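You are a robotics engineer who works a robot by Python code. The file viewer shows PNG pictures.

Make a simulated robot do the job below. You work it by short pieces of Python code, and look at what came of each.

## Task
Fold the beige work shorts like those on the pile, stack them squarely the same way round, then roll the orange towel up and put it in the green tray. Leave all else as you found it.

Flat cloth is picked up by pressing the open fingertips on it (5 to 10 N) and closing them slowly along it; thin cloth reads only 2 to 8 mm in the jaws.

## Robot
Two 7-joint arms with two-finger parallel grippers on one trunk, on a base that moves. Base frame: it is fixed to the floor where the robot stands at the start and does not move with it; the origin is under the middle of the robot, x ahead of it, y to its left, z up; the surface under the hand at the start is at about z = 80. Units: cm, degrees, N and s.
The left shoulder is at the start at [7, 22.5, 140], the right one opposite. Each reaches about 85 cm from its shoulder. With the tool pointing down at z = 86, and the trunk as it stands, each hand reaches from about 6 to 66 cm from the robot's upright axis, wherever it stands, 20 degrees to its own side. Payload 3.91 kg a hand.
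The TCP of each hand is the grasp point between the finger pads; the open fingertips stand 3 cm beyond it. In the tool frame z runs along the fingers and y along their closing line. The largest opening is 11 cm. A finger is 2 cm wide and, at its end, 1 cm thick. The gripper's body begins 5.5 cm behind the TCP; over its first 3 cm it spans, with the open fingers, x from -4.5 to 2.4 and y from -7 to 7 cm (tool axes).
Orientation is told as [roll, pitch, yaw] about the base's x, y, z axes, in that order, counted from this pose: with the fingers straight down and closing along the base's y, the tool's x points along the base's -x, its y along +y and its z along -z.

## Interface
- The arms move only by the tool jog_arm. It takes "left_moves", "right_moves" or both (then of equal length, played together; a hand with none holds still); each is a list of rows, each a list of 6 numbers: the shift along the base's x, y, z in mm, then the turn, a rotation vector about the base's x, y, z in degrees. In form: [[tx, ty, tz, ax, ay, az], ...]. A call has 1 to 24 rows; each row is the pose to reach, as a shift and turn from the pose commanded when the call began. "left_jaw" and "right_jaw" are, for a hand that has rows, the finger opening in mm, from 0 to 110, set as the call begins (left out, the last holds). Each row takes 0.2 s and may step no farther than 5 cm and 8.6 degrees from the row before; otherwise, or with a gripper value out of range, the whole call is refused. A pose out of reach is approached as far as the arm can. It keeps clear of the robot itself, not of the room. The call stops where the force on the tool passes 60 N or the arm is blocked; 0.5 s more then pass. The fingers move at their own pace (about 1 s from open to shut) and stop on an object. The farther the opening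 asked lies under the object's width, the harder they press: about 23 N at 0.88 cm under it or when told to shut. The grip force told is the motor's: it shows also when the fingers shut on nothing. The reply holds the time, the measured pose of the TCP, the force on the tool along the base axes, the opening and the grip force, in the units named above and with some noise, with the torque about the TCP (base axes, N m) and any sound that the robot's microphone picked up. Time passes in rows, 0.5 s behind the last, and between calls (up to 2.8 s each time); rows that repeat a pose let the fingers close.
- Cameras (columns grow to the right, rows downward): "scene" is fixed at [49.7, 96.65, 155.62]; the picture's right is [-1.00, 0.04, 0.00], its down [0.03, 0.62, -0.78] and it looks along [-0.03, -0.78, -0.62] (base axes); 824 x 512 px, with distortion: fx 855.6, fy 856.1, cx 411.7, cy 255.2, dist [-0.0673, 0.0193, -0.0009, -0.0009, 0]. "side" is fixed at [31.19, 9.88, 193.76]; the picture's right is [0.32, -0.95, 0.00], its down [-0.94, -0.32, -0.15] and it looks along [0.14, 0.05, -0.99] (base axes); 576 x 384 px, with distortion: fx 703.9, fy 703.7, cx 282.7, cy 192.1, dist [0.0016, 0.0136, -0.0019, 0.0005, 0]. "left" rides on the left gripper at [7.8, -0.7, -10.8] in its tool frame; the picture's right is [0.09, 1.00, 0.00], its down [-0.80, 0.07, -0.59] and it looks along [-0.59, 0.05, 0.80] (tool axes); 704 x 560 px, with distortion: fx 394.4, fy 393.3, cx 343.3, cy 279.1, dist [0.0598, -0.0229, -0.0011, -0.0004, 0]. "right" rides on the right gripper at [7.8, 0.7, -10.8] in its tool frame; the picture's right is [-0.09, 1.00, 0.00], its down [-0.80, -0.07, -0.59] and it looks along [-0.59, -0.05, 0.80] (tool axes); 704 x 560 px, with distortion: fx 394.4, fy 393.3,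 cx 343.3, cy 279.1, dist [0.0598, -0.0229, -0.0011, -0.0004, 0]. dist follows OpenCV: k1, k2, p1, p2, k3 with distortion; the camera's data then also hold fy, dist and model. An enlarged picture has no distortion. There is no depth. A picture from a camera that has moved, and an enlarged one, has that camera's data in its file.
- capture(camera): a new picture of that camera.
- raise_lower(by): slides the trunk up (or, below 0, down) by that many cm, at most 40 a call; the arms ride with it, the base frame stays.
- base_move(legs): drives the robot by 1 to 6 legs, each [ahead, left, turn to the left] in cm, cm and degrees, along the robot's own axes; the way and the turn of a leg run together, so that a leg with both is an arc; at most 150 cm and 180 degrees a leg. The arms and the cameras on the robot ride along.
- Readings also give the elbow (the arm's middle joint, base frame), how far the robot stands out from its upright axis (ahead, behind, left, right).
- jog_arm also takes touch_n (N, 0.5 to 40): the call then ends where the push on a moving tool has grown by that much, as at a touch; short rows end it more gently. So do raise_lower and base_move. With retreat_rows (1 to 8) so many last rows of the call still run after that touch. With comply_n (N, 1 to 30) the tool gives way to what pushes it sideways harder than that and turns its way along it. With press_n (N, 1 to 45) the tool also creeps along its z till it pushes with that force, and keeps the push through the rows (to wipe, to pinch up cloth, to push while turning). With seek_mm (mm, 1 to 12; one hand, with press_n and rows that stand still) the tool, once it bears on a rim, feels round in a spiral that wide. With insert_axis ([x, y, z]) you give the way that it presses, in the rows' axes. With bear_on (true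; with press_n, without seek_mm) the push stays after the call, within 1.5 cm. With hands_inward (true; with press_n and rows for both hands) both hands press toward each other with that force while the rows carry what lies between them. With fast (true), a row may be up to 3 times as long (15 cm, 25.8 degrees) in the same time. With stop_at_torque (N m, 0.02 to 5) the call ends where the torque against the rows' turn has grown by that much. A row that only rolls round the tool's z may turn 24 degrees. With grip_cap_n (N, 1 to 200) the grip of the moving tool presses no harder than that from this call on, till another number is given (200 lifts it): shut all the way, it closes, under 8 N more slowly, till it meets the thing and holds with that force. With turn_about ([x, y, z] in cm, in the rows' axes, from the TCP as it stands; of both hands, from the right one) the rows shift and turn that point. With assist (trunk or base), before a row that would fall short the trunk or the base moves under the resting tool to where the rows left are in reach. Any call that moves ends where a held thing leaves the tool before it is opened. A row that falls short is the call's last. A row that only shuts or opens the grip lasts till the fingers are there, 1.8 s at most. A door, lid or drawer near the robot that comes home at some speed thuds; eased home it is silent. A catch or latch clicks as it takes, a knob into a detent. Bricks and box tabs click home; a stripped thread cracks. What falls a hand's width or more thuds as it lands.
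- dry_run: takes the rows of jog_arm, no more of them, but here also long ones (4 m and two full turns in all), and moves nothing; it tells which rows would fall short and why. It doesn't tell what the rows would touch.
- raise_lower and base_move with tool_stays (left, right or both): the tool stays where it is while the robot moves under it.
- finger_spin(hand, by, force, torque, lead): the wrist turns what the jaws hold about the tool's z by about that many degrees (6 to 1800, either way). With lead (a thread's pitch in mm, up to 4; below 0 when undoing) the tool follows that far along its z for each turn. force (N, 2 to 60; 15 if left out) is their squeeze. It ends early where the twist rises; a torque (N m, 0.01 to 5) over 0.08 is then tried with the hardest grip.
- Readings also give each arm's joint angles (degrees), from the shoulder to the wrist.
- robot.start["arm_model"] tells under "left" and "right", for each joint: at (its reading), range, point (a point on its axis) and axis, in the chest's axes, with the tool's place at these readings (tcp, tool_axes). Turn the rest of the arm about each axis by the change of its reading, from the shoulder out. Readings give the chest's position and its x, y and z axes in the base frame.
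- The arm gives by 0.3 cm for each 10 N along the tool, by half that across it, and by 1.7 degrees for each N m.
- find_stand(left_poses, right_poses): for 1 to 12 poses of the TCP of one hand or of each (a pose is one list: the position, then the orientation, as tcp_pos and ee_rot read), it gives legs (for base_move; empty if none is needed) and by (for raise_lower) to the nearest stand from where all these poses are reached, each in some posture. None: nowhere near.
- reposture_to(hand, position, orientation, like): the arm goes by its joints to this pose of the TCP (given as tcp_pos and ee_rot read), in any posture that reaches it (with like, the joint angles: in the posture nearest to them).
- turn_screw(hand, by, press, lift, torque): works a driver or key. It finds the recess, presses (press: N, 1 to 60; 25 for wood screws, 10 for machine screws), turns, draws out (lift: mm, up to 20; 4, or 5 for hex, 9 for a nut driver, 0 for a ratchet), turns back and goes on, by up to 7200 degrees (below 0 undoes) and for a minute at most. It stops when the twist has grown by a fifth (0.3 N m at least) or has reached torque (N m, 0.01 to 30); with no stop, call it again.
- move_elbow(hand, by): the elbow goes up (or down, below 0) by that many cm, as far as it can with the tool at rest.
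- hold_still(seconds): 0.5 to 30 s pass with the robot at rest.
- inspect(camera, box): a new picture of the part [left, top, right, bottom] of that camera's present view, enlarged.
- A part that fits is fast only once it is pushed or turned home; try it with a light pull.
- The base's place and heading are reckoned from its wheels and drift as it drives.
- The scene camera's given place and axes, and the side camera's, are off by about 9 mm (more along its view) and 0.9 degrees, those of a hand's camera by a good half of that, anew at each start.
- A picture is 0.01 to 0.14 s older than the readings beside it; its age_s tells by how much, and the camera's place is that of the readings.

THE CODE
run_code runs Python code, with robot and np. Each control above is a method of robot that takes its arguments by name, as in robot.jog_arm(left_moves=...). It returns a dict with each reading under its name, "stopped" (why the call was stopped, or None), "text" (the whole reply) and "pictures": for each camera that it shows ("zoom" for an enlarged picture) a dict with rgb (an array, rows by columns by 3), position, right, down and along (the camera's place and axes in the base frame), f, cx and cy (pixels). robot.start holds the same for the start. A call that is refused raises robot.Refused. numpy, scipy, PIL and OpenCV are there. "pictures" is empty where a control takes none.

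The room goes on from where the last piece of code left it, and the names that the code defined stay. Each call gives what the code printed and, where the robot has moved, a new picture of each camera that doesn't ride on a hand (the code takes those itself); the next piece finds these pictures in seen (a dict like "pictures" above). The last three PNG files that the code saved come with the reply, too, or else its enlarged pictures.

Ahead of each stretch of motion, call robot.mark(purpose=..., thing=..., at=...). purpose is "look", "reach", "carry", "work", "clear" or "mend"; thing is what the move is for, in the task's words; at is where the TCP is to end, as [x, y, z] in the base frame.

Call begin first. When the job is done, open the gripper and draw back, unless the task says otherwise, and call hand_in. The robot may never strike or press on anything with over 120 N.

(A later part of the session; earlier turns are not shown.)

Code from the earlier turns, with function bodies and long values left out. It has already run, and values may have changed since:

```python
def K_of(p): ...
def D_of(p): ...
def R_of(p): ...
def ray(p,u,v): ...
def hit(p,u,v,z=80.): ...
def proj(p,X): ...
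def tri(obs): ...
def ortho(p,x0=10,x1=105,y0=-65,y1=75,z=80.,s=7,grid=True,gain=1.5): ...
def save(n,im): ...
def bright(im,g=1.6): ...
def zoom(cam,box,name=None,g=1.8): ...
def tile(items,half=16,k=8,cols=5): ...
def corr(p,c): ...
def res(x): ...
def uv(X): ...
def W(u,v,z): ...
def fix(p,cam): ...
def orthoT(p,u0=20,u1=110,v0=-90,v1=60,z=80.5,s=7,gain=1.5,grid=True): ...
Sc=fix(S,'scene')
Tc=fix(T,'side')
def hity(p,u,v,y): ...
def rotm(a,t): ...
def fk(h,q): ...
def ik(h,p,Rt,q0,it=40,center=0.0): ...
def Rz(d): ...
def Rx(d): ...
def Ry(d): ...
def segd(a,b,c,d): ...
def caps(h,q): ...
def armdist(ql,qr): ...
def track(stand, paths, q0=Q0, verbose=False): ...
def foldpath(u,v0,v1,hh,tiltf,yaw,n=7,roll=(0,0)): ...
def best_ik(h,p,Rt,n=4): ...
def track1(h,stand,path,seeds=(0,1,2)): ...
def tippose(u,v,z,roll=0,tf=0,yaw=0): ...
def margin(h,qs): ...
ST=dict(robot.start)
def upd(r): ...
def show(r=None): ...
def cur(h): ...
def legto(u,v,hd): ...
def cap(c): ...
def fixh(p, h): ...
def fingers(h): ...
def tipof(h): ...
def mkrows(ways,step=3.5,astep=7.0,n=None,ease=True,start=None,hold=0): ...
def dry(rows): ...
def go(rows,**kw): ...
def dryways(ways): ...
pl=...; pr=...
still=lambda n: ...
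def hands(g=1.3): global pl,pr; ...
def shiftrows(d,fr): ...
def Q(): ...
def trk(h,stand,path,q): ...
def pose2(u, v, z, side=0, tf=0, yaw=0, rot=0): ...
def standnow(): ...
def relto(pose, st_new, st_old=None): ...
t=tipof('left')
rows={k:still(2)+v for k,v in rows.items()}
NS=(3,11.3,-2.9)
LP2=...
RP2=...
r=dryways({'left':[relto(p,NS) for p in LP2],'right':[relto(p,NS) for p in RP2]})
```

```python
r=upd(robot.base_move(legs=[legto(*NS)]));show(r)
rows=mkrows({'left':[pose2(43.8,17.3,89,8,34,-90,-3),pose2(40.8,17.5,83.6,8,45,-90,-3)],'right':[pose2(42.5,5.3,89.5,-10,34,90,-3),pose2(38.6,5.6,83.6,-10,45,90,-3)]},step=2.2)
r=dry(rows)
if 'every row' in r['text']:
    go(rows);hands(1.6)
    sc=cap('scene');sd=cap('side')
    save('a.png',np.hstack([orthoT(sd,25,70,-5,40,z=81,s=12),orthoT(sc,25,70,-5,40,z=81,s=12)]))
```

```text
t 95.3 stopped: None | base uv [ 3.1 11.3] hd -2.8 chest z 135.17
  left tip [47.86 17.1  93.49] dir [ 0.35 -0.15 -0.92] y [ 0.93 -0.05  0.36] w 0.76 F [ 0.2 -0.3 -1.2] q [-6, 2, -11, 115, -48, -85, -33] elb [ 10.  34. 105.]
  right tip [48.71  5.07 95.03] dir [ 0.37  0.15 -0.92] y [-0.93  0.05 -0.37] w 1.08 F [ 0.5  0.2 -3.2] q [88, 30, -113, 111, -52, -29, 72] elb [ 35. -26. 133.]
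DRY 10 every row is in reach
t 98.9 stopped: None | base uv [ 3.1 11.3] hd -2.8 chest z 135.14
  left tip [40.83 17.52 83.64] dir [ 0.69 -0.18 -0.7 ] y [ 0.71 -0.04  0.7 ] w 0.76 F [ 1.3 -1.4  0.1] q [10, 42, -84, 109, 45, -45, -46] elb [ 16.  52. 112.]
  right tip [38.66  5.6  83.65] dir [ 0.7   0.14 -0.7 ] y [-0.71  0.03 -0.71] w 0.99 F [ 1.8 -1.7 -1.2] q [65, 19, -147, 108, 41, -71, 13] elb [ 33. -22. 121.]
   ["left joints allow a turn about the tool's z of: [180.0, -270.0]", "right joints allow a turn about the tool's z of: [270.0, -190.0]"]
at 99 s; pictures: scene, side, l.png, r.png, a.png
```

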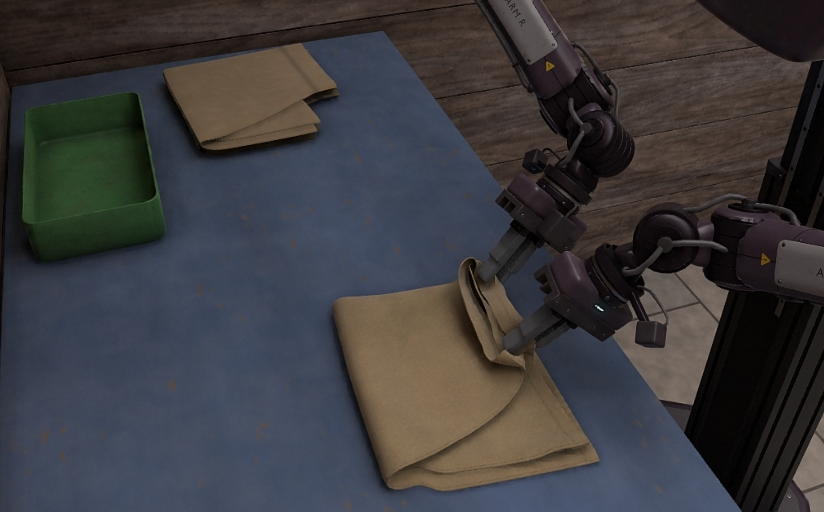

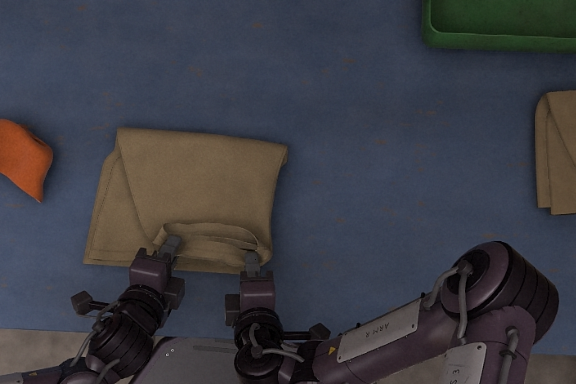

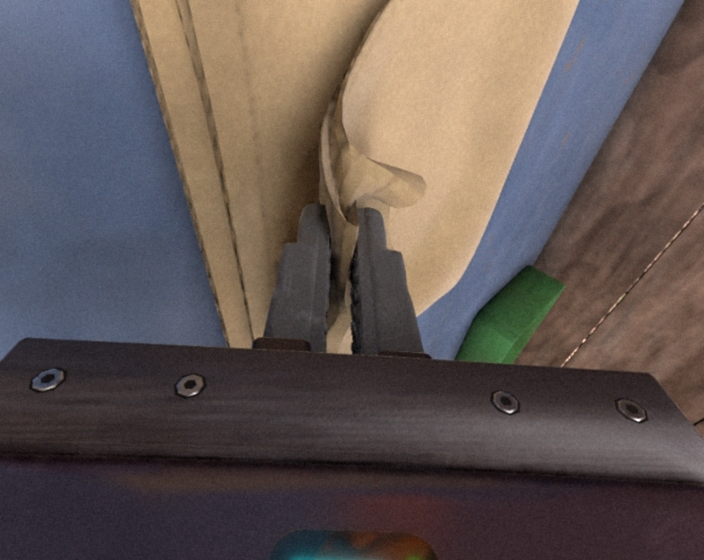

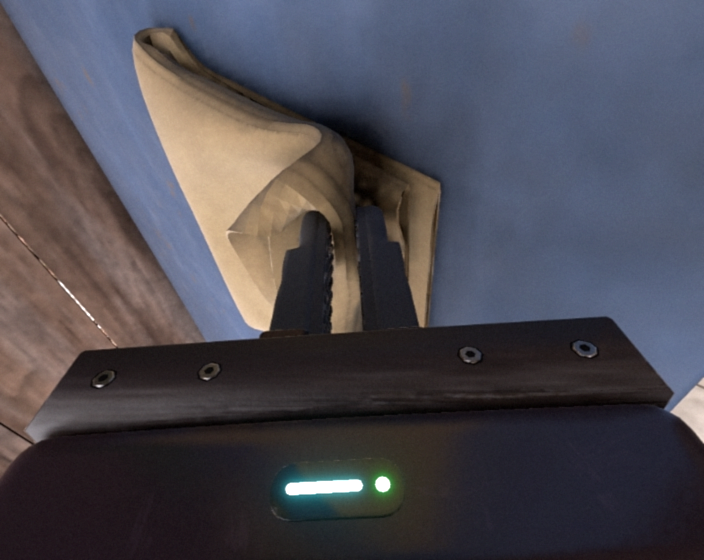

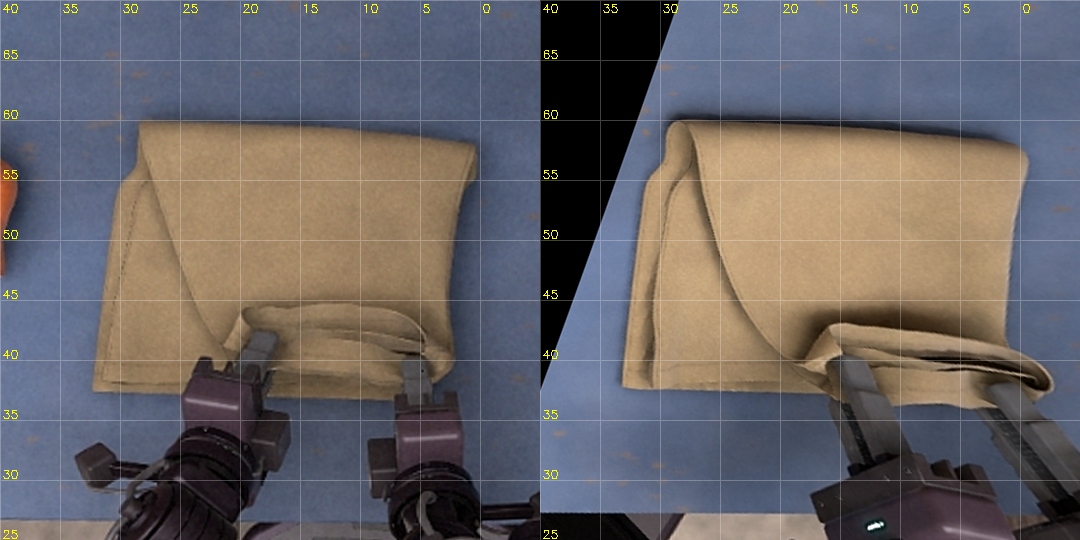

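```python
rows=mkrows({'left':[pose2(37.0,16.8,82.9,8,52,-90,-3)],'right':[pose2(35.3,4.7,82.9,-10,52,90,-3)]},step=1.3)
r=dry(rows)
if 'every row' in r['text']:
    go(rows);hands(1.6)
    sc=cap('scene');sd=cap('side')
    save('a.png',np.hstack([orthoT(sd,25,70,-5,40,z=81,s=12),orthoT(sc,25,70,-5,40,z=81,s=12)]))
```

```text
DRY 5 every row is in reach
t 100.4 stopped: None | base uv [ 3.1 11.3] hd -2.8 chest z 135.13
  left tip [37.03 16.83 82.89] dir [ 0.77 -0.18 -0.61] y [ 0.61 -0.03  0.79] w 0.74 F [-0.4  0.4 -0.7] q [6, 37, -92, 104, 63, -35, -54] elb [ 14.  50. 110.]
  right tip [35.32  4.64 82.89] dir [ 0.78  0.13 -0.61] y [-0.62  0.03 -0.79] w 0.99 F [ 0.5 -0.3 -2.5] q [40, 23, -138, 100, 83, -57, -36] elb [ 25. -23. 113.]
   ["left joints allow a turn about the tool's z of: [140.0, -270.0]", "right joints allow a turn about the tool's z of: [270.0, -130.0]"]
at 101 s; pictures: scene, side, l.png, r.png, a.png
```

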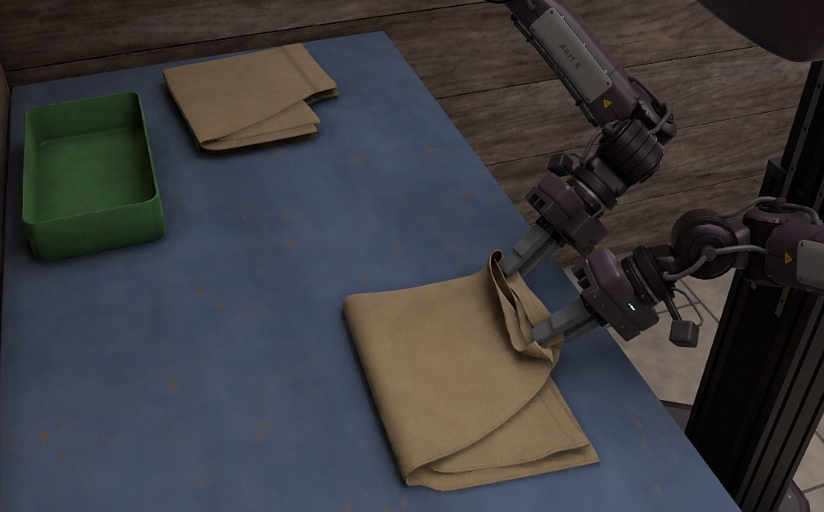

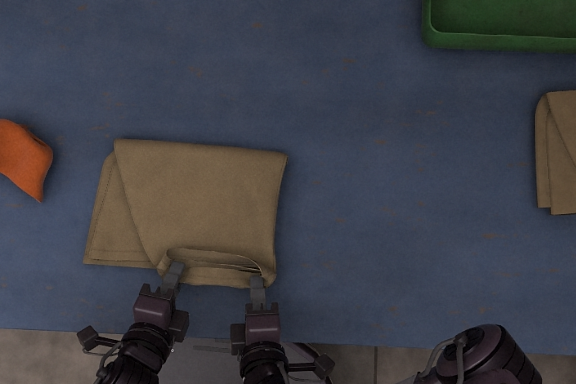

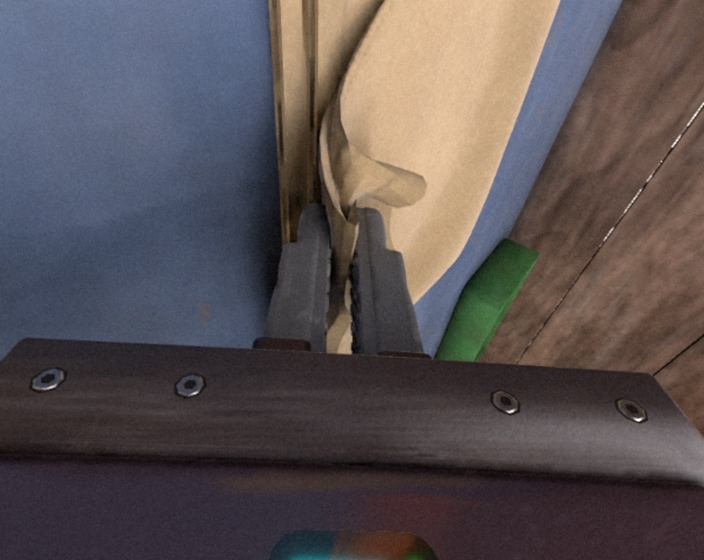

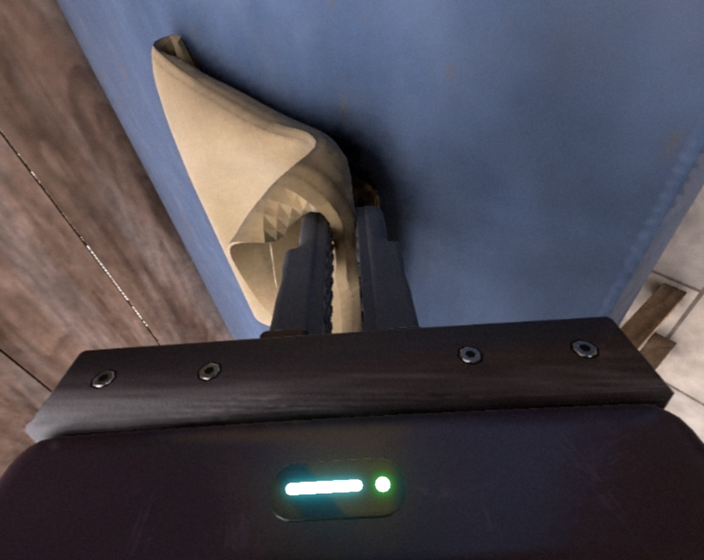

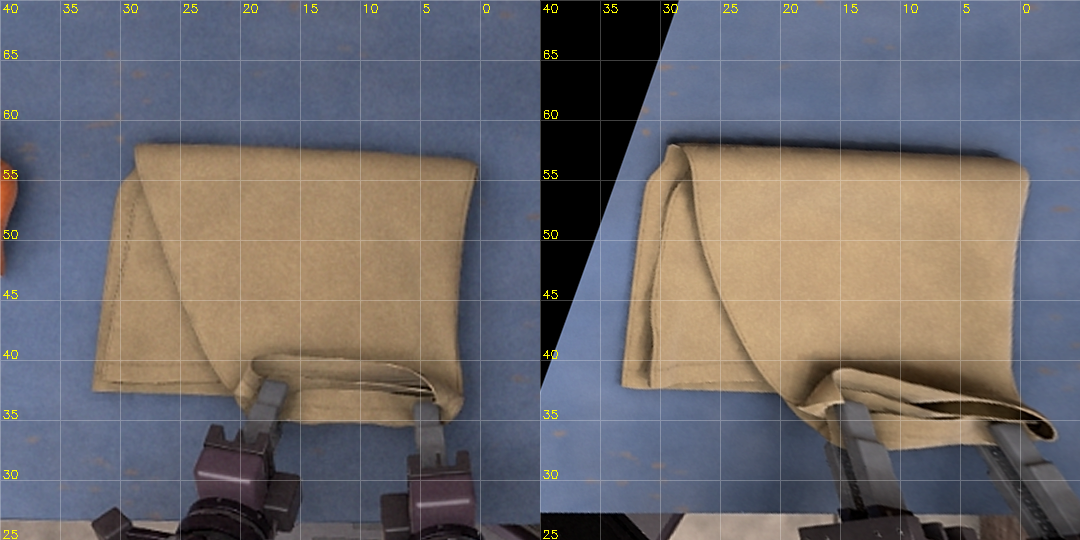

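```python
rows=mkrows({'left':[pose2(35.5,17,83.6,8,48,-90,-3),pose2(31,17.3,86,8,25,-90,-3)],'right':[pose2(33.8,4.7,83.6,-10,48,90,-3),pose2(29.5,4.9,86,-10,25,90,-3)]},step=1.6,astep=5)
rows={k:still(3)+v for k,v in rows.items()}
r=dry(rows)
if 'every row' in r['text']:
    robot.mark(purpose='clear',thing='beige work shorts',at=list(W(30,17.3,88.7)))
    go(rows,left_jaw=28,right_jaw=28);hands(1.6)
    sc=cap('scene');sd=cap('side')
    zoom('scene',[440,230,640,420],'a.png',2)
```

```text
DRY 11 every row is in reach
t 108.8 stopped: None | base uv [ 3.1 11.3] hd -2.8 chest z 135.23
  left tip [30.97 17.3  85.96] dir [ 0.41 -0.16 -0.9 ] y [ 0.9  -0.04  0.42] w 2.83 F [-0.4 -0.2 -0.4] q [2, 48, -78, 126, 30, -64, -38] elb [ 13.  54. 114.]
  right tip [29.42  4.9  85.93] dir [ 0.43  0.15 -0.89] y [-0.9   0.05 -0.42] w 2.78 F [-0.1  1.2 -3.8] q [24, 46, -100, 125, 24, -67, -17] elb [ 16. -32. 115.]
   ["left joints allow a turn about the tool's z of: [270.0, -200.0]", "right joints allow a turn about the tool's z of: [270.0, -280.0]"]
at 109 s; pictures: scene, side, l.png, r.png, a.png
```

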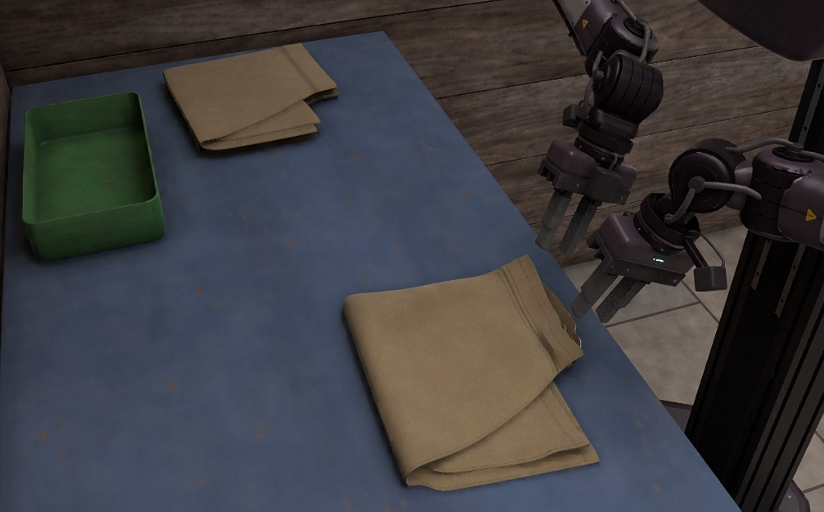

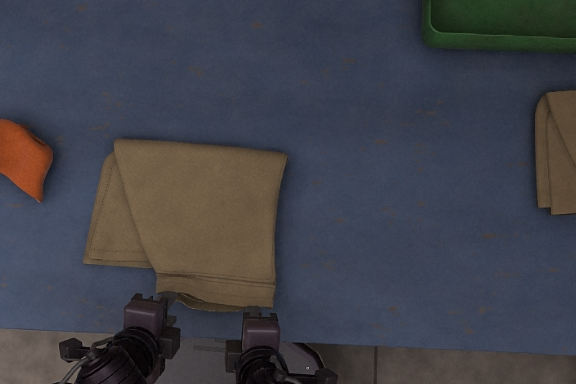

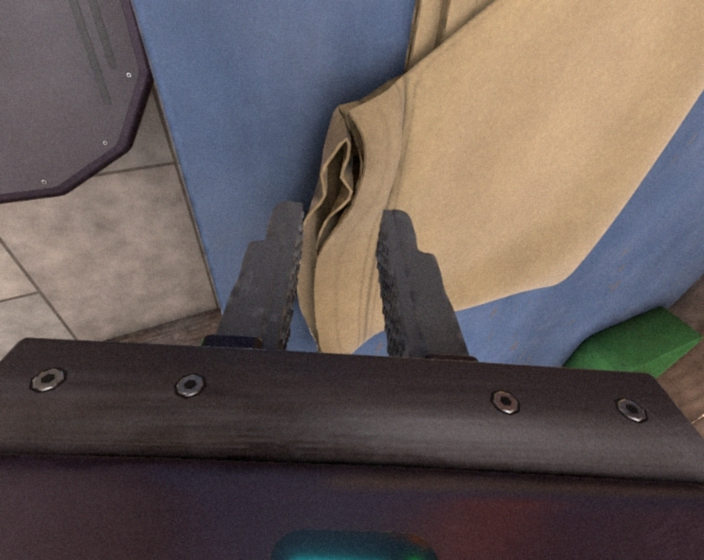

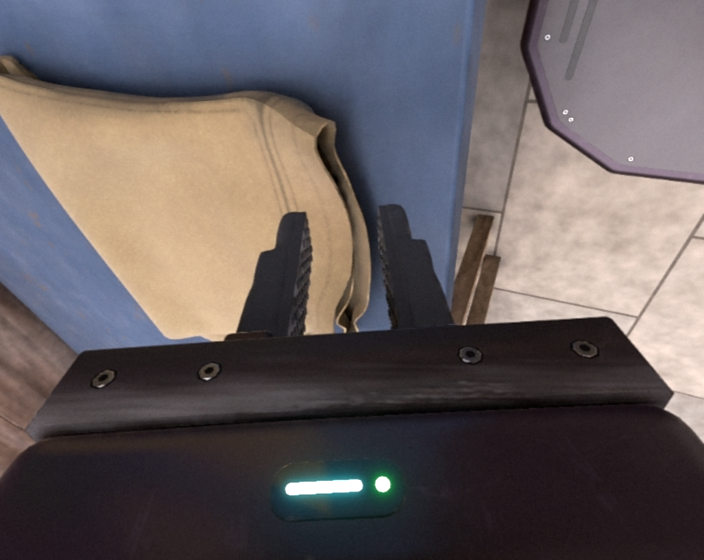

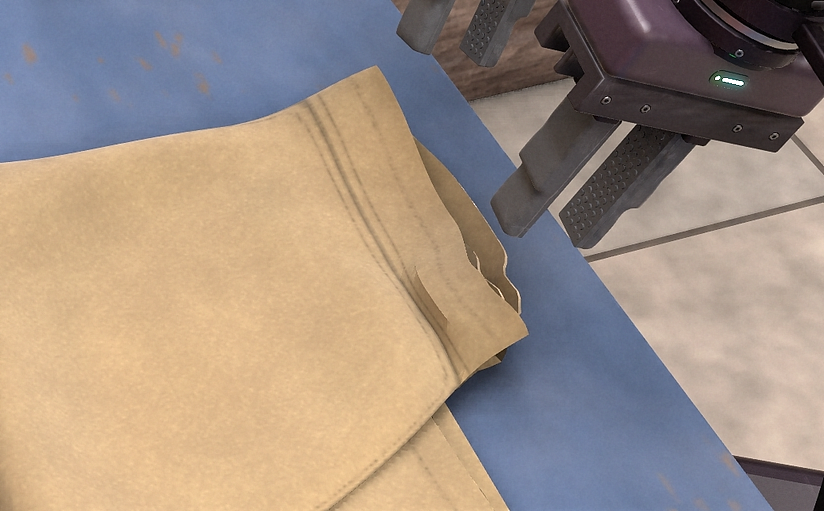

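```python
print('left legs',uv(hit(pr,482,218,0)).round(1),uv(hit(pr,492,258,0)).round(1))
save('a.png',np.hstack([orthoT(sd,25,70,-5,40,z=81.5,s=12),orthoT(sc,25,70,-5,40,z=81.5,s=12)]))
def elbow_minv(stand,h,q):
    su,sv,sh,cz=stand;Rb=Rz(sh);o=np.array([su,sv,cz])
    ps=fk(h,q)[2]@Rb.T+o;s,w,e=ps[1],ps[4],ps[3]
    n=(w-s)/np.linalg.norm(w-s);c=s+n*((e-s)@n);r=np.linalg.norm(e-c)
    return e[1],c[1]-r*np.sqrt(1-n[1]**2)
def laypath(v_end,u_end,side,yaw):
    out=[]
    for du,z,tf in [(-28,106,5),(-14,95,-5),(-3,85.5,-18),(0,84.5,-22),(4,86,-22)]:
        out.append(pose2(u_end+du*np.cos(np.radians(5)),v_end+du*np.sin(np.radians(5)),z,side,tf,yaw,5))
    return out
LPp=laypath(-48,64.3,5,-90);RPp=laypath(-62.8,65.6,-3,90)
resu=[]
for su in [12,17,22]:
  for sv in [-38,-32,-26,-20]:
    for sh in [-20,-30,-40,-50]:
      for cz in [138,144]:
        st=(su,sv,sh,cz)
        a=track1('left',st,LPp,(0,1));
        if a[0]>4: continue
        b=track1('right',st,RPp,(0,1))
        ev=np.array([elbow_minv(st,'right',q) for q in b[1]]).min(0)
        resu.append((round(max(a[0],b[0]),1),round(min(armdist(x,y) for x,y in zip(a[1],b[1])),1),st,round(a[0],1),round(b[0],1),ev.round(0)))
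for r in sorted(resu,key=lambda r:r[0]+0.2*max(0,-73-r[5][1]))[:20]: print(*r)
```

```text
left legs [32.9 67.7  0. ] [28.4 82.2  0. ]
4.8 -1.5 (17, -20, -20, 138) 3.2 4.8 [-52. -74.]
4.0 1.8 (22, -26, -20, 138) 1.8 4.0 [-78. -78.]
3.8 2.3 (22, -32, -30, 138) 0.0 3.8 [-59. -85.]
6.3 -0.7 (22, -20, -30, 144) 0.5 6.3 [-52. -73.]
3.1 4.0 (22, -38, -20, 144) 0.0 3.1 [-63. -90.]
4.3 1.9 (22, -32, -20, 138) 0.0 4.3 [-85. -85.]
6.8 6.1 (22, -20, -20, 144) 3.8 6.8 [-72. -72.]
4.4 1.6 (22, -32, -20, 144) 0.0 4.4 [-59. -85.]
5.9 5.0 (22, -26, -20, 144) 0.4 5.9 [-78. -78.]
7.0 -1.2 (22, -20, -40, 138) 0.0 7.0 [-51. -72.]
4.8 2.5 (22, -32, -30, 144) 0.0 4.8 [-59. -85.]
7.2 -1.3 (22, -20, -30, 138) 1.3 7.2 [-52. -73.]
7.3 -0.1 (17, -20, -30, 138) 1.7 7.3 [-52. -73.]
6.6 1.1 (22, -26, -40, 138) 0.0 6.6 [-56. -78.]
4.3 5.7 (17, -38, -20, 138) 0.0 4.3 [-62. -90.]
6.8 2.7 (22, -26, -30, 138) 0.0 6.8 [-78. -78.]
6.7 2.0 (17, -26, -30, 138) 0.0 6.7 [-55. -79.]
5.6 3.9 (17, -32, -20, 144) 0.4 5.6 [-60. -85.]
6.9 4.7 (17, -26, -20, 138) 2.1 6.9 [-79. -79.]
4.7 5.4 (22, -38, -30, 138) 1.4 4.7 [-64. -90.]
at 109 s; pictures: a.png
```

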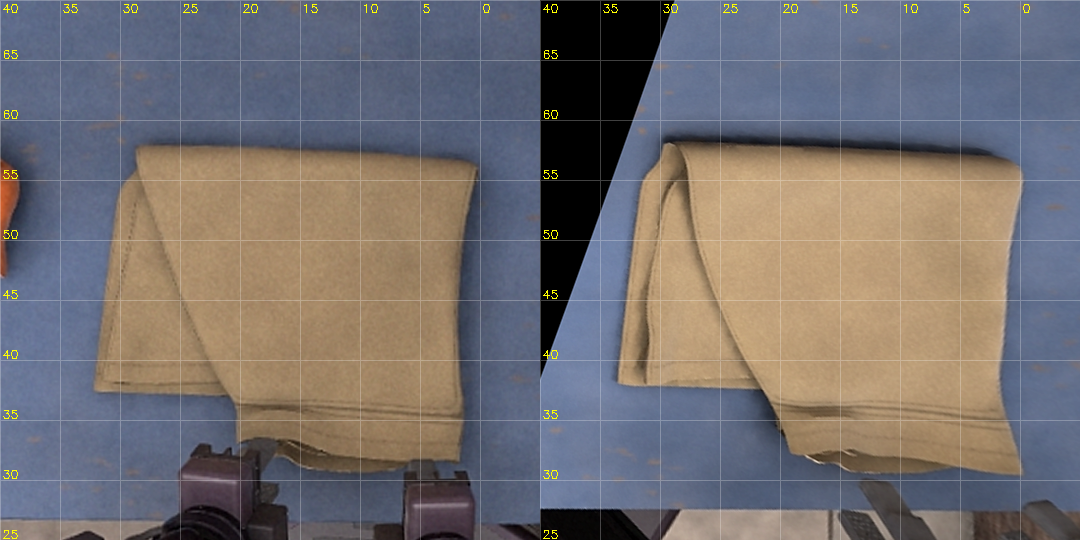

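```python
PKL=[pose2(55.4,23.2,86,0,-11,-90,-3),pose2(55.4,23.2,80.6,0,-11,-90,-3),pose2(53.6,23.3,80.6,0,-25,-90,-3),pose2(47,23.6,95,0,-8,-90,-3),pose2(44,23.8,106,0,8,-90,-3)]
PKR=[pose2(54.4,6.9,86,0,-11,90,-3),pose2(54.4,6.9,80.6,0,-11,90,-3),pose2(52.6,7,80.6,0,-25,90,-3),pose2(46,7.3,95,0,-8,90,-3),pose2(43,7.5,106,0,8,90,-3)]
dryways({'left':PKL,'right':PKR})
def lay(du,z,tf,h):
    u,v=(64.3,-47.6) if h=='left' else (65.7,-63.9)
    return pose2(u+du*np.cos(np.radians(5)),v+du*np.sin(np.radians(5)),z,0,tf,-90 if h=='left' else 90,5)
for S2,dr in [((25,-27,-28),16),((25,-32,-22),16),((25,-30,-25),22)]:
    S1=(S2[0]-dr,S2[1]-dr*0.087,S2[2])
    ways={h:[relto(lay(-30,106,8,h),S1),relto(lay(-8-dr,95,0,h),S1),relto(lay(-2,85.5,-12,h),S2),relto(lay(0,84.5,-18,h),S2),relto(lay(3,87,-18,h),S2)] for h in('left','right')}
    print(S2,dr,[w[0].round(0) for w in ways['right']],[w[0].round(0) for w in ways['left']])
    dryways({'left':PKL+ways['left'],'right':PKR+ways['right']})
```

```text
DRY left hand would fall short: row 4, 5 (row 4: joint 6 at its end (1 is at the shoulder); short by 4.8 cm and 4.0 degrees; another posture of the arm reaches the last pose; with assist the robot looks for a place from which the rows are in reach)
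right hand would fall short: row 4, 5 (row 4: the arm would meet the robot's body; short by 10.8 cm and 12.0 degrees; another posture of the arm reaches the last pose; with assist the robot looks for a place from which the rows are in reach)
(25, -27, -28) 16 [array([ 43., -12., 109.]), array([49., -9., 98.]), array([54., -5., 88.]), array([56., -4., 87.]), array([59., -3., 90.])] [array([ 35.,   2., 109.]), array([41.,  5., 98.]), array([46.,  9., 88.]), array([48., 10., 87.]), array([51., 11., 90.])]
DRY left hand would fall short: row 4, 5, 6, 7, 8, 9, 10 (row 4: joint 6 at its end (1 is at the shoulder); short by 4.8 cm and 4.0 degrees; another posture of the arm reaches the last pose; with assist the robot looks for a place from which the rows are in reach)
right hand would fall short: row 4, 5, 6, 7, 8 (row 4: the arm would meet the robot's body; short by 10.8 cm and 12.0 degrees; another posture of the arm reaches the last pose; with assist the robot looks for a place from which the rows are in reach)
(25, -32, -22) 16 [array([ 39., -11., 109.]), array([45., -9., 98.]), array([51., -6., 88.]), array([53., -5., 87.]), array([56., -4., 90.])] [array([ 32.,   4., 109.]), array([38.,  6., 98.]), array([44.,  9., 88.]), array([46., 10., 87.]), array([49., 11., 90.])]
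DRY left hand would fall short: row 4, 5, 6, 7, 8, 9, 10 (row 4: joint 6 at its end (1 is at the shoulder); short by 4.8 cm and 4.0 degrees; another posture of the arm reaches the last pose; with assist the robot looks for a place from which the rows are in reach)
right hand would fall short: row 4, 5, 6, 7, 8, 9 (row 4: the arm would meet the robot's body; short by 10.8 cm and 12.0 degrees; another posture of the arm reaches the last pose; with assist the robot looks for a place from which the rows are in reach)
(25, -30, -25) 22 [array([ 46.,  -9., 109.]), array([47., -8., 98.]), array([52., -5., 88.]), array([54., -4., 87.]), array([57., -3., 90.])] [array([ 39.,   6., 109.]), array([39.,  6., 98.]), array([45.,  9., 88.]), array([47., 10., 87.]), array([50., 12., 90.])]
DRY left hand would fall short: row 4, 5, 6, 7, 8, 9 (row 4: joint 6 at its end (1 is at the shoulder); short by 4.8 cm and 4.0 degrees; another posture of the arm reaches the last pose; with assist the robot looks for a place from which the rows are in reach)
right hand would fall short: row 4, 5, 6, 7, 8 (row 4: the arm would meet the robot's body; short by 10.8 cm and 12.0 degrees; another posture of the arm reaches the last pose; with assist the robot looks for a place from which the rows are in reach)
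at 109 s; pictures: scene, side
```

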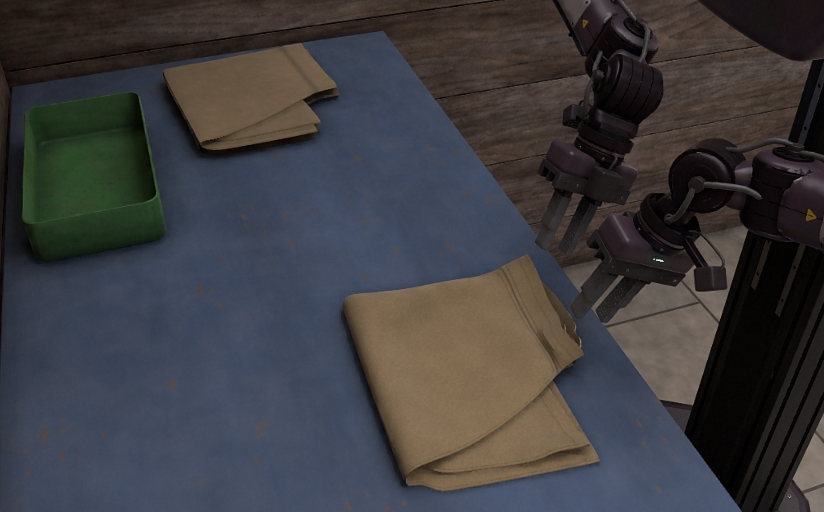

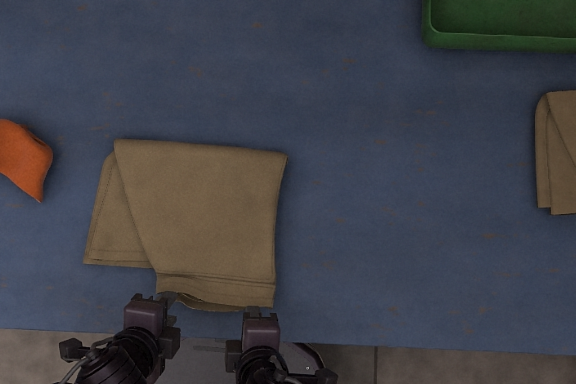

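```python
PKL=[pose2(55.4,23.2,86,0,-11,-90,-3),pose2(55.4,23.2,80.6,0,-11,-90,-3),pose2(53.6,23.3,80.6,0,-25,-90,-3),pose2(52,23.4,87,0,-5,-90,-3),pose2(48,23.6,96,0,18,-90,-3),pose2(45,23.8,106,0,36,-90,-3)]
PKR=[pose2(54.4,6.9,86,0,-11,90,-3),pose2(54.4,6.9,80.6,0,-11,90,-3),pose2(52.6,7,80.6,0,-25,90,-3),pose2(51,7.1,87,0,-5,90,-3),pose2(47,7.3,96,0,18,90,-3),pose2(44,7.5,106,0,36,90,-3)]
dryways({'left':PKL,'right':PKR})
for S2,dr in [((25,-27,-28),16),((25,-32,-22),20),((25,-30,-25),22)]:
    S1=(S2[0]-dr,S2[1]-dr*0.087,S2[2])
    ways={h:[relto(lay(-30,106,36,h),S1),relto(lay(-7-dr,94,15,h),S1),relto(lay(-2,85.5,-8,h),S2),relto(lay(0,84.5,-15,h),S2),relto(lay(3,87,-15,h),S2)] for h in('left','right')}
    print(S2,dr)
    dryways({'left':PKL+ways['left'],'right':PKR+ways['right']})
    q=Q()['right'];w,qs=trk('right',standnow(),PKR,q)
    for i,(du,z,tf,s_) in enumerate([(-30,106,36,S1),(-7-dr,94,15,S1),(-2,85.5,-8,S2),(0,84.5,-15,S2)]):
        w,qq=trk('right',(*s_,135.2),[lay(du,z,tf,'right')],qs[-1]);qs+=qq
        print('  ',round(w,1),qq[0].round(),np.round(elbow_minv((*s_,135.2),'right',qq[0])))
```

```text
DRY right hand would fall short: row 4, 5, 6 (row 4: the arm would meet the robot's body; short by 2.4 cm and 7.0 degrees; the last pose is in reach with the trunk moved by 5.0 cm; with assist the robot looks for a place from which the rows are in reach)
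(25, -27, -28) 16
DRY left hand would fall short: row 7, 8, 9, 10, 11 (row 7: the arm would meet the robot's body; short by 19.4 cm and 27.0 degrees; another posture of the arm reaches the last pose; with assist the robot looks for a place from which the rows are in reach)
right hand would fall short: row 4, 5, 6, 7, 8, 9 (row 4: the arm would meet the robot's body; short by 2.4 cm and 7.0 degrees; another posture of the arm reaches the last pose; with assist the robot looks for a place from which the rows are in reach)
   0.1 [ -10.  -20.    7.  140.   33. -104. -169.] [-41. -81.]
   0.0 [  -1.   -4.   -6.  111.   22.  -97. -139.] [-50. -79.]
   0.0 [  20.   -1.  -17.   72.   13. -100. -120.] [-55. -71.]
   0.0 [  30.   -4.  -18.   56.    5. -100. -111.] [-55. -68.]
(25, -32, -22) 20
DRY left hand would fall short: row 7, 8, 9, 10 (row 7: the arm would meet the robot's body; short by 16.7 cm and 21.0 degrees; another posture of the arm reaches the last pose; with assist the robot looks for a place from which the rows are in reach)
right hand would fall short: row 4, 5, 6, 7, 8, 9, 10, 11 (row 4: the arm would meet the robot's body; short by 2.4 cm and 7.0 degrees; another posture of the arm reaches the last pose; with assist the robot looks for a place from which the rows are in reach)
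   0.0 [ -11.    7.  -14.  141.   72. -100. -169.] [-59. -86.]
   0.0 [  -6.    4.  -16.  117.   44.  -97. -143.] [-58. -83.]
   0.0 [  14.    2.  -21.   81.   27. -103. -124.] [-59. -75.]
   0.0 [  22.   -2.  -20.   67.   16. -104. -115.] [-59. -73.]
(25, -30, -25) 22
DRY left hand would fall short: row 7, 8, 9, 10, 11 (row 7: the arm would meet the robot's body; short by 14.5 cm and 23.0 degrees; another posture of the arm reaches the last pose; with assist the robot looks for a place from which the rows are in reach)
right hand would fall short: row 4, 5, 6, 7, 8, 9 (row 4: the arm would meet the robot's body; short by 2.4 cm and 7.0 degrees; another posture of the arm reaches the last pose; with assist the robot looks for a place from which the rows are in reach)
   0.0 [ -11.  -20.    1.  137.   22.  -97. -151.] [-45. -84.]
   0.0 [  -6.   -4.   -6.  115.   16.  -96. -130.] [-53. -82.]
   0.0 [  16.   -1.  -16.   78.    9. -102. -113.] [-57. -74.]
   0.0 [  25.   -3.  -17.   63.    3. -103. -107.] [-57. -71.]
at 109 s; pictures: scene, side
```

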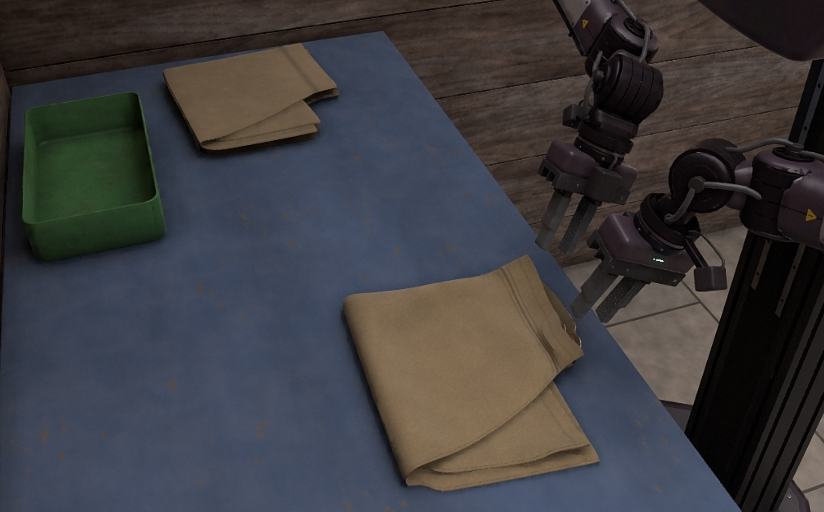

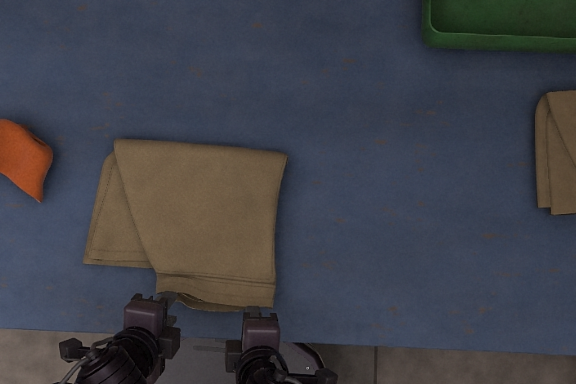

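```python
def hitv(p,a,b,v):
    d=uv(ray(p,a,b));o=uv(p['position']);return o+d*(v-o[1])/d[1]
print([ (uv(hit(Tc,*px,142))-[21.9,10.3,135.2]).round(1) for px in[(180,250),(250,258),(350,295)]])
for px in[(530,15),(560,60),(600,82),(710,75)]: print(px,[(hitv(Sc,*px,v)-[21.9,10.3,135.2]).round(1) for v in(3,10,18)])
def boxd(P_,lo,hi): return np.linalg.norm(np.maximum(np.maximum(lo-P_,P_-hi),0),axis=1).min()
def selfclear(h,q):
    cs=caps(h,q);t=np.linspace(0,1,8)[:,None]
    d1=min(boxd(a+(b-a)*t,np.array([-10,-10,-22.]),np.array([14,10,8.]))-r for a,b,r in cs[1:])
    x,Rm,ps,_=fk(h,q);cam=x-11*Rm[:,2]+8*Rm[:,0]
    d2=np.linalg.norm(ps[3]+(ps[4]-ps[3])*np.linspace(0,1,16)[:,None]-cam,axis=1).min()
    return d1,d2
print([np.round(selfclear('right',np.array(q)),1) for q in ([5,-2,-26,96,4,-101,23],[15,10,-70,116,-32,-108,40],[24,-6,-109,79,-25,-114,83],[12,-3,-24,73,-24,-84,-11],[8,-2,-26,90,-8,-98,0])])
DOWN={'left':np.array([15,5,-15,85,-10,-95,-90.]),'right':np.array([15,5,-15,85,-10,-95,-90.])}
OUT={'left':np.array([75,20,-100,70,-60,0,40.]),'right':np.array([75,20,-100,70,-60,0,40.])}
for cz in (136,140):
 for S2,dr in [((25,-30,-22),26),((25,-34,-16),26),((25,-27,-28),24)]:
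  S1=(S2[0]-dr,S2[1]-dr*0.087,S2[2]);S0=standnow()[:3]
  print(cz,S2,dr)
  for h,PK in(('left',PKL),('right',PKR)):
    pk=[(PK[1],S0),(PK[2],S0),(pose2(51,PK[1][0][1],96,0,12,-90 if h=='left' else 90,-3),S0),(lay(-30,105.5,25,h),S1),(lay(-5-dr,95,12,h),S1),(lay(-2,85.5,-6,h),S2),(lay(0,84.5,-12,h),S2)]
    for nm,sd_ in(('down',DOWN),('out',OUT)):
        q=sd_[h];ws=[];cl=[];qs=[]
        for p,s_ in pk:
            w,qq=trk(h,(*s_,cz),[p],q);q=qq[0];ws.append(w);cl.append(selfclear(h,q));qs.append(q)
        print('  ',h,nm,np.round(ws,1),'chest',np.round(np.min(cl,0),1),'marg',margin(h,qs).round())
```

```text
[array([14.2, -2.1,  6.8]), array([13.8, -7.3,  6.8]), array([ 11.4, -14.7,   6.8])]
(530, 15) [array([ 13.2,  -7.3, -17.7]), array([ 16.9,  -0.3, -14.3]), array([ 21.2,   7.7, -10.4])]
(560, 60) [array([  9. ,  -7.3, -23.5]), array([ 13.1,  -0.3, -19.6]), array([ 17.8,   7.7, -15.1])]
(600, 82) [array([  3.4,  -7.3, -27.2]), array([  8. ,  -0.3, -22.9]), array([ 13.3,   7.7, -18. ])]
(710, 75) [array([-12.2,  -7.3, -28.8]), array([ -6.1,  -0.3, -24.4]), array([  0.8,   7.7, -19.3])]
[array([5.7, 7.3]), array([0.5, 7.2]), array([ 2.9, 11.1]), array([7.3, 8.9]), array([6.5, 7. ])]
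136 (25, -30, -22) 26
   left down [0.  0.  0.  2.6 0.  0.  0. ] chest [2.6 4.7] marg [67.  9. 86. 28. 74.  3. 93.]
   left out [0.  1.2 0.  0.  0.  0.  0. ] chest [ 9.3 16.7] marg [60. 13.  3. 18.  4. 65. 32.]
   right down [0.  0.1 0.  0.  0.  0.  0. ] chest [1.1 9.6] marg [ 63.   3. 116.   5.  69.  11.  56.]
   right out [0.  3.4 0.  0.  0.  0.  0. ] chest [12.1 16.3] marg [78.  3.  3. 11.  9. 62. 98.]
136 (25, -34, -16) 26
   left down [0.  0.  0.  2.2 0.  0.  0. ] chest [2.6 4.8] marg [67. 10. 84. 24. 74.  3. 93.]
   left out [0.  1.2 0.  0.  0.  0.  0. ] chest [ 7.3 16.7] marg [60. 14.  3. 18.  4. 65. 33.]
   right down [0.  0.1 0.  0.  0.  0.  0. ] chest [2.2 9.6] marg [ 56.   5. 116.   5.  73.  12.  60.]
   right out [0.  3.4 0.  0.  0.  0.  0. ] chest [12.1 16.1] marg [78.  3.  3. 11.  9. 62. 98.]
136 (25, -27, -28) 24
   left down [0.  0.  0.  3.4 0.  0.  0. ] chest [2.8 4.7] marg [67. 10. 86. 28. 74.  3. 93.]
   left out [0.  1.2 0.  0.  0.  0.  0. ] chest [ 9.5 16.7] marg [60. 12.  3. 18.  3. 65. 27.]
   right down [0.  0.1 0.  0.  0.  0.  0. ] chest [0.8 9.6] marg [ 69.   3. 116.   5.  69.  10.  49.]
   right out [0.  3.4 0.  0.  0.  0.  0. ] chest [12.1 16.5] marg [78.  3.  3. 11.  8. 62. 98.]
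140 (25, -30, -22) 26
   left down [0.  0.  0.  0.8 0.  0.  0. ] chest [2.6 4.7] marg [65.  9. 83. 15. 68.  3. 93.]
   left out [ 0.   2.9 13.3 20.1  0.   0.   0. ] chest [1.2 5.7] marg [ 71.   3.   3.   3.   3.   3. 128.]
   right down [0.  1.7 0.  0.  0.  0.  0. ] chest [ 1.9 10.8] marg [ 61.   5. 112.   8.  68.  18.  54.]
   right out [1.2 4.6 0.  0.  0.  0.  0. ] chest [10.3 15.3] marg [102.   3.   3.   3.   5.  64. 109.]
140 (25, -34, -16) 26
   left down [0.  0.  0.  0.4 0.  0.  0. ] chest [2.9 4.7] marg [65. 10. 81. 15. 68.  3. 93.]
   left out [ 0.   2.9 13.3 92.1  0.   0.   0. ] chest [13.7 14.8] marg [ 3.  3.  3.  3.  3. 64. 50.]
   right down [0.  1.7 0.  0.  0.  0.  0. ] chest [ 2.9 10.8] marg [ 53.   6. 112.   8.  73.  19.  57.]
   right out [1.2 4.6 0.  0.  0.  0.  0. ] chest [10.3 15.3] marg [103.   3.   3.   3.   5.  64. 109.]
140 (25, -27, -28) 24
   left down [0.  0.  0.  1.6 0.  0.  0. ] chest [2.8 4.7] marg [65. 10. 83. 15. 68.  3. 93.]
   left out [ 0.   2.9 13.3 19.8  0.   0.   0. ] chest [1.3 5.8] marg [ 73.   3.   3.   3.   3.   3. 121.]
   right down [0.  1.7 0.  0.  0.  0.  0. ] chest [ 1.3 10.8] marg [ 65.   3. 112.   8.  66.  17.  48.]
   right out [1.2 4.6 0.  0.  0.  0.  0. ] chest [10.3 15.3] marg [101.   3.   3.   3.   5.  64. 109.]
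at 109 s; pictures: none, as the robot has not moved
```

```python
rows=mkrows({'left':[pose2(42,20,89.5,4,8,-90,-3),pose2(55.4,23.2,86,0,-11,-90,-3)],'right':[pose2(41,6,89.5,-5,8,90,-3),pose2(54.4,6.9,86,0,-11,90,-3)]},step=3.8)
r=dry(rows)
if 'every row' in r['text']:
    robot.mark(purpose='reach',thing='beige work shorts',at=list(W(55.4,23.2,83.6)))
    go(rows,left_jaw=52,right_jaw=52);hands(1.5)
    save('a.png',np.hstack([orthoT(pl,45,65,-3,35,z=81.2,s=14,gain=1.4),orthoT(pr,45,65,-3,35,z=81.2,s=14,gain=1.4)]))
```

```text
DRY 9 every row is in reach
t 113.5 stopped: None | base uv [ 3.1 11.3] hd -2.8 chest z 135.18
  left tip [55.38 23.2  85.97] dir [-0.19  0.   -0.98] y [ 0.98 -0.05 -0.19] w 5.24 F [ 0.  -0.6 -0.4] q [23, -7, 1, 69, -26, -104, -62] elb [ 24.  29. 108.]
  right tip [54.46  6.98 86.02] dir [-0.19  0.01 -0.98] y [-0.98  0.05  0.19] w 5.17 F [-0.1  0.7 -2.1] q [75, -6, -112, 36, -73, 14, 46] elb [ 37.  -8. 127.]
   ["left joints allow a turn about the tool's z of: [160.0, -40.0]", "right joints allow a turn about the tool's z of: [150.0, -240.0]"]
at 114 s; pictures: scene, side, l.png, r.png, a.png
```

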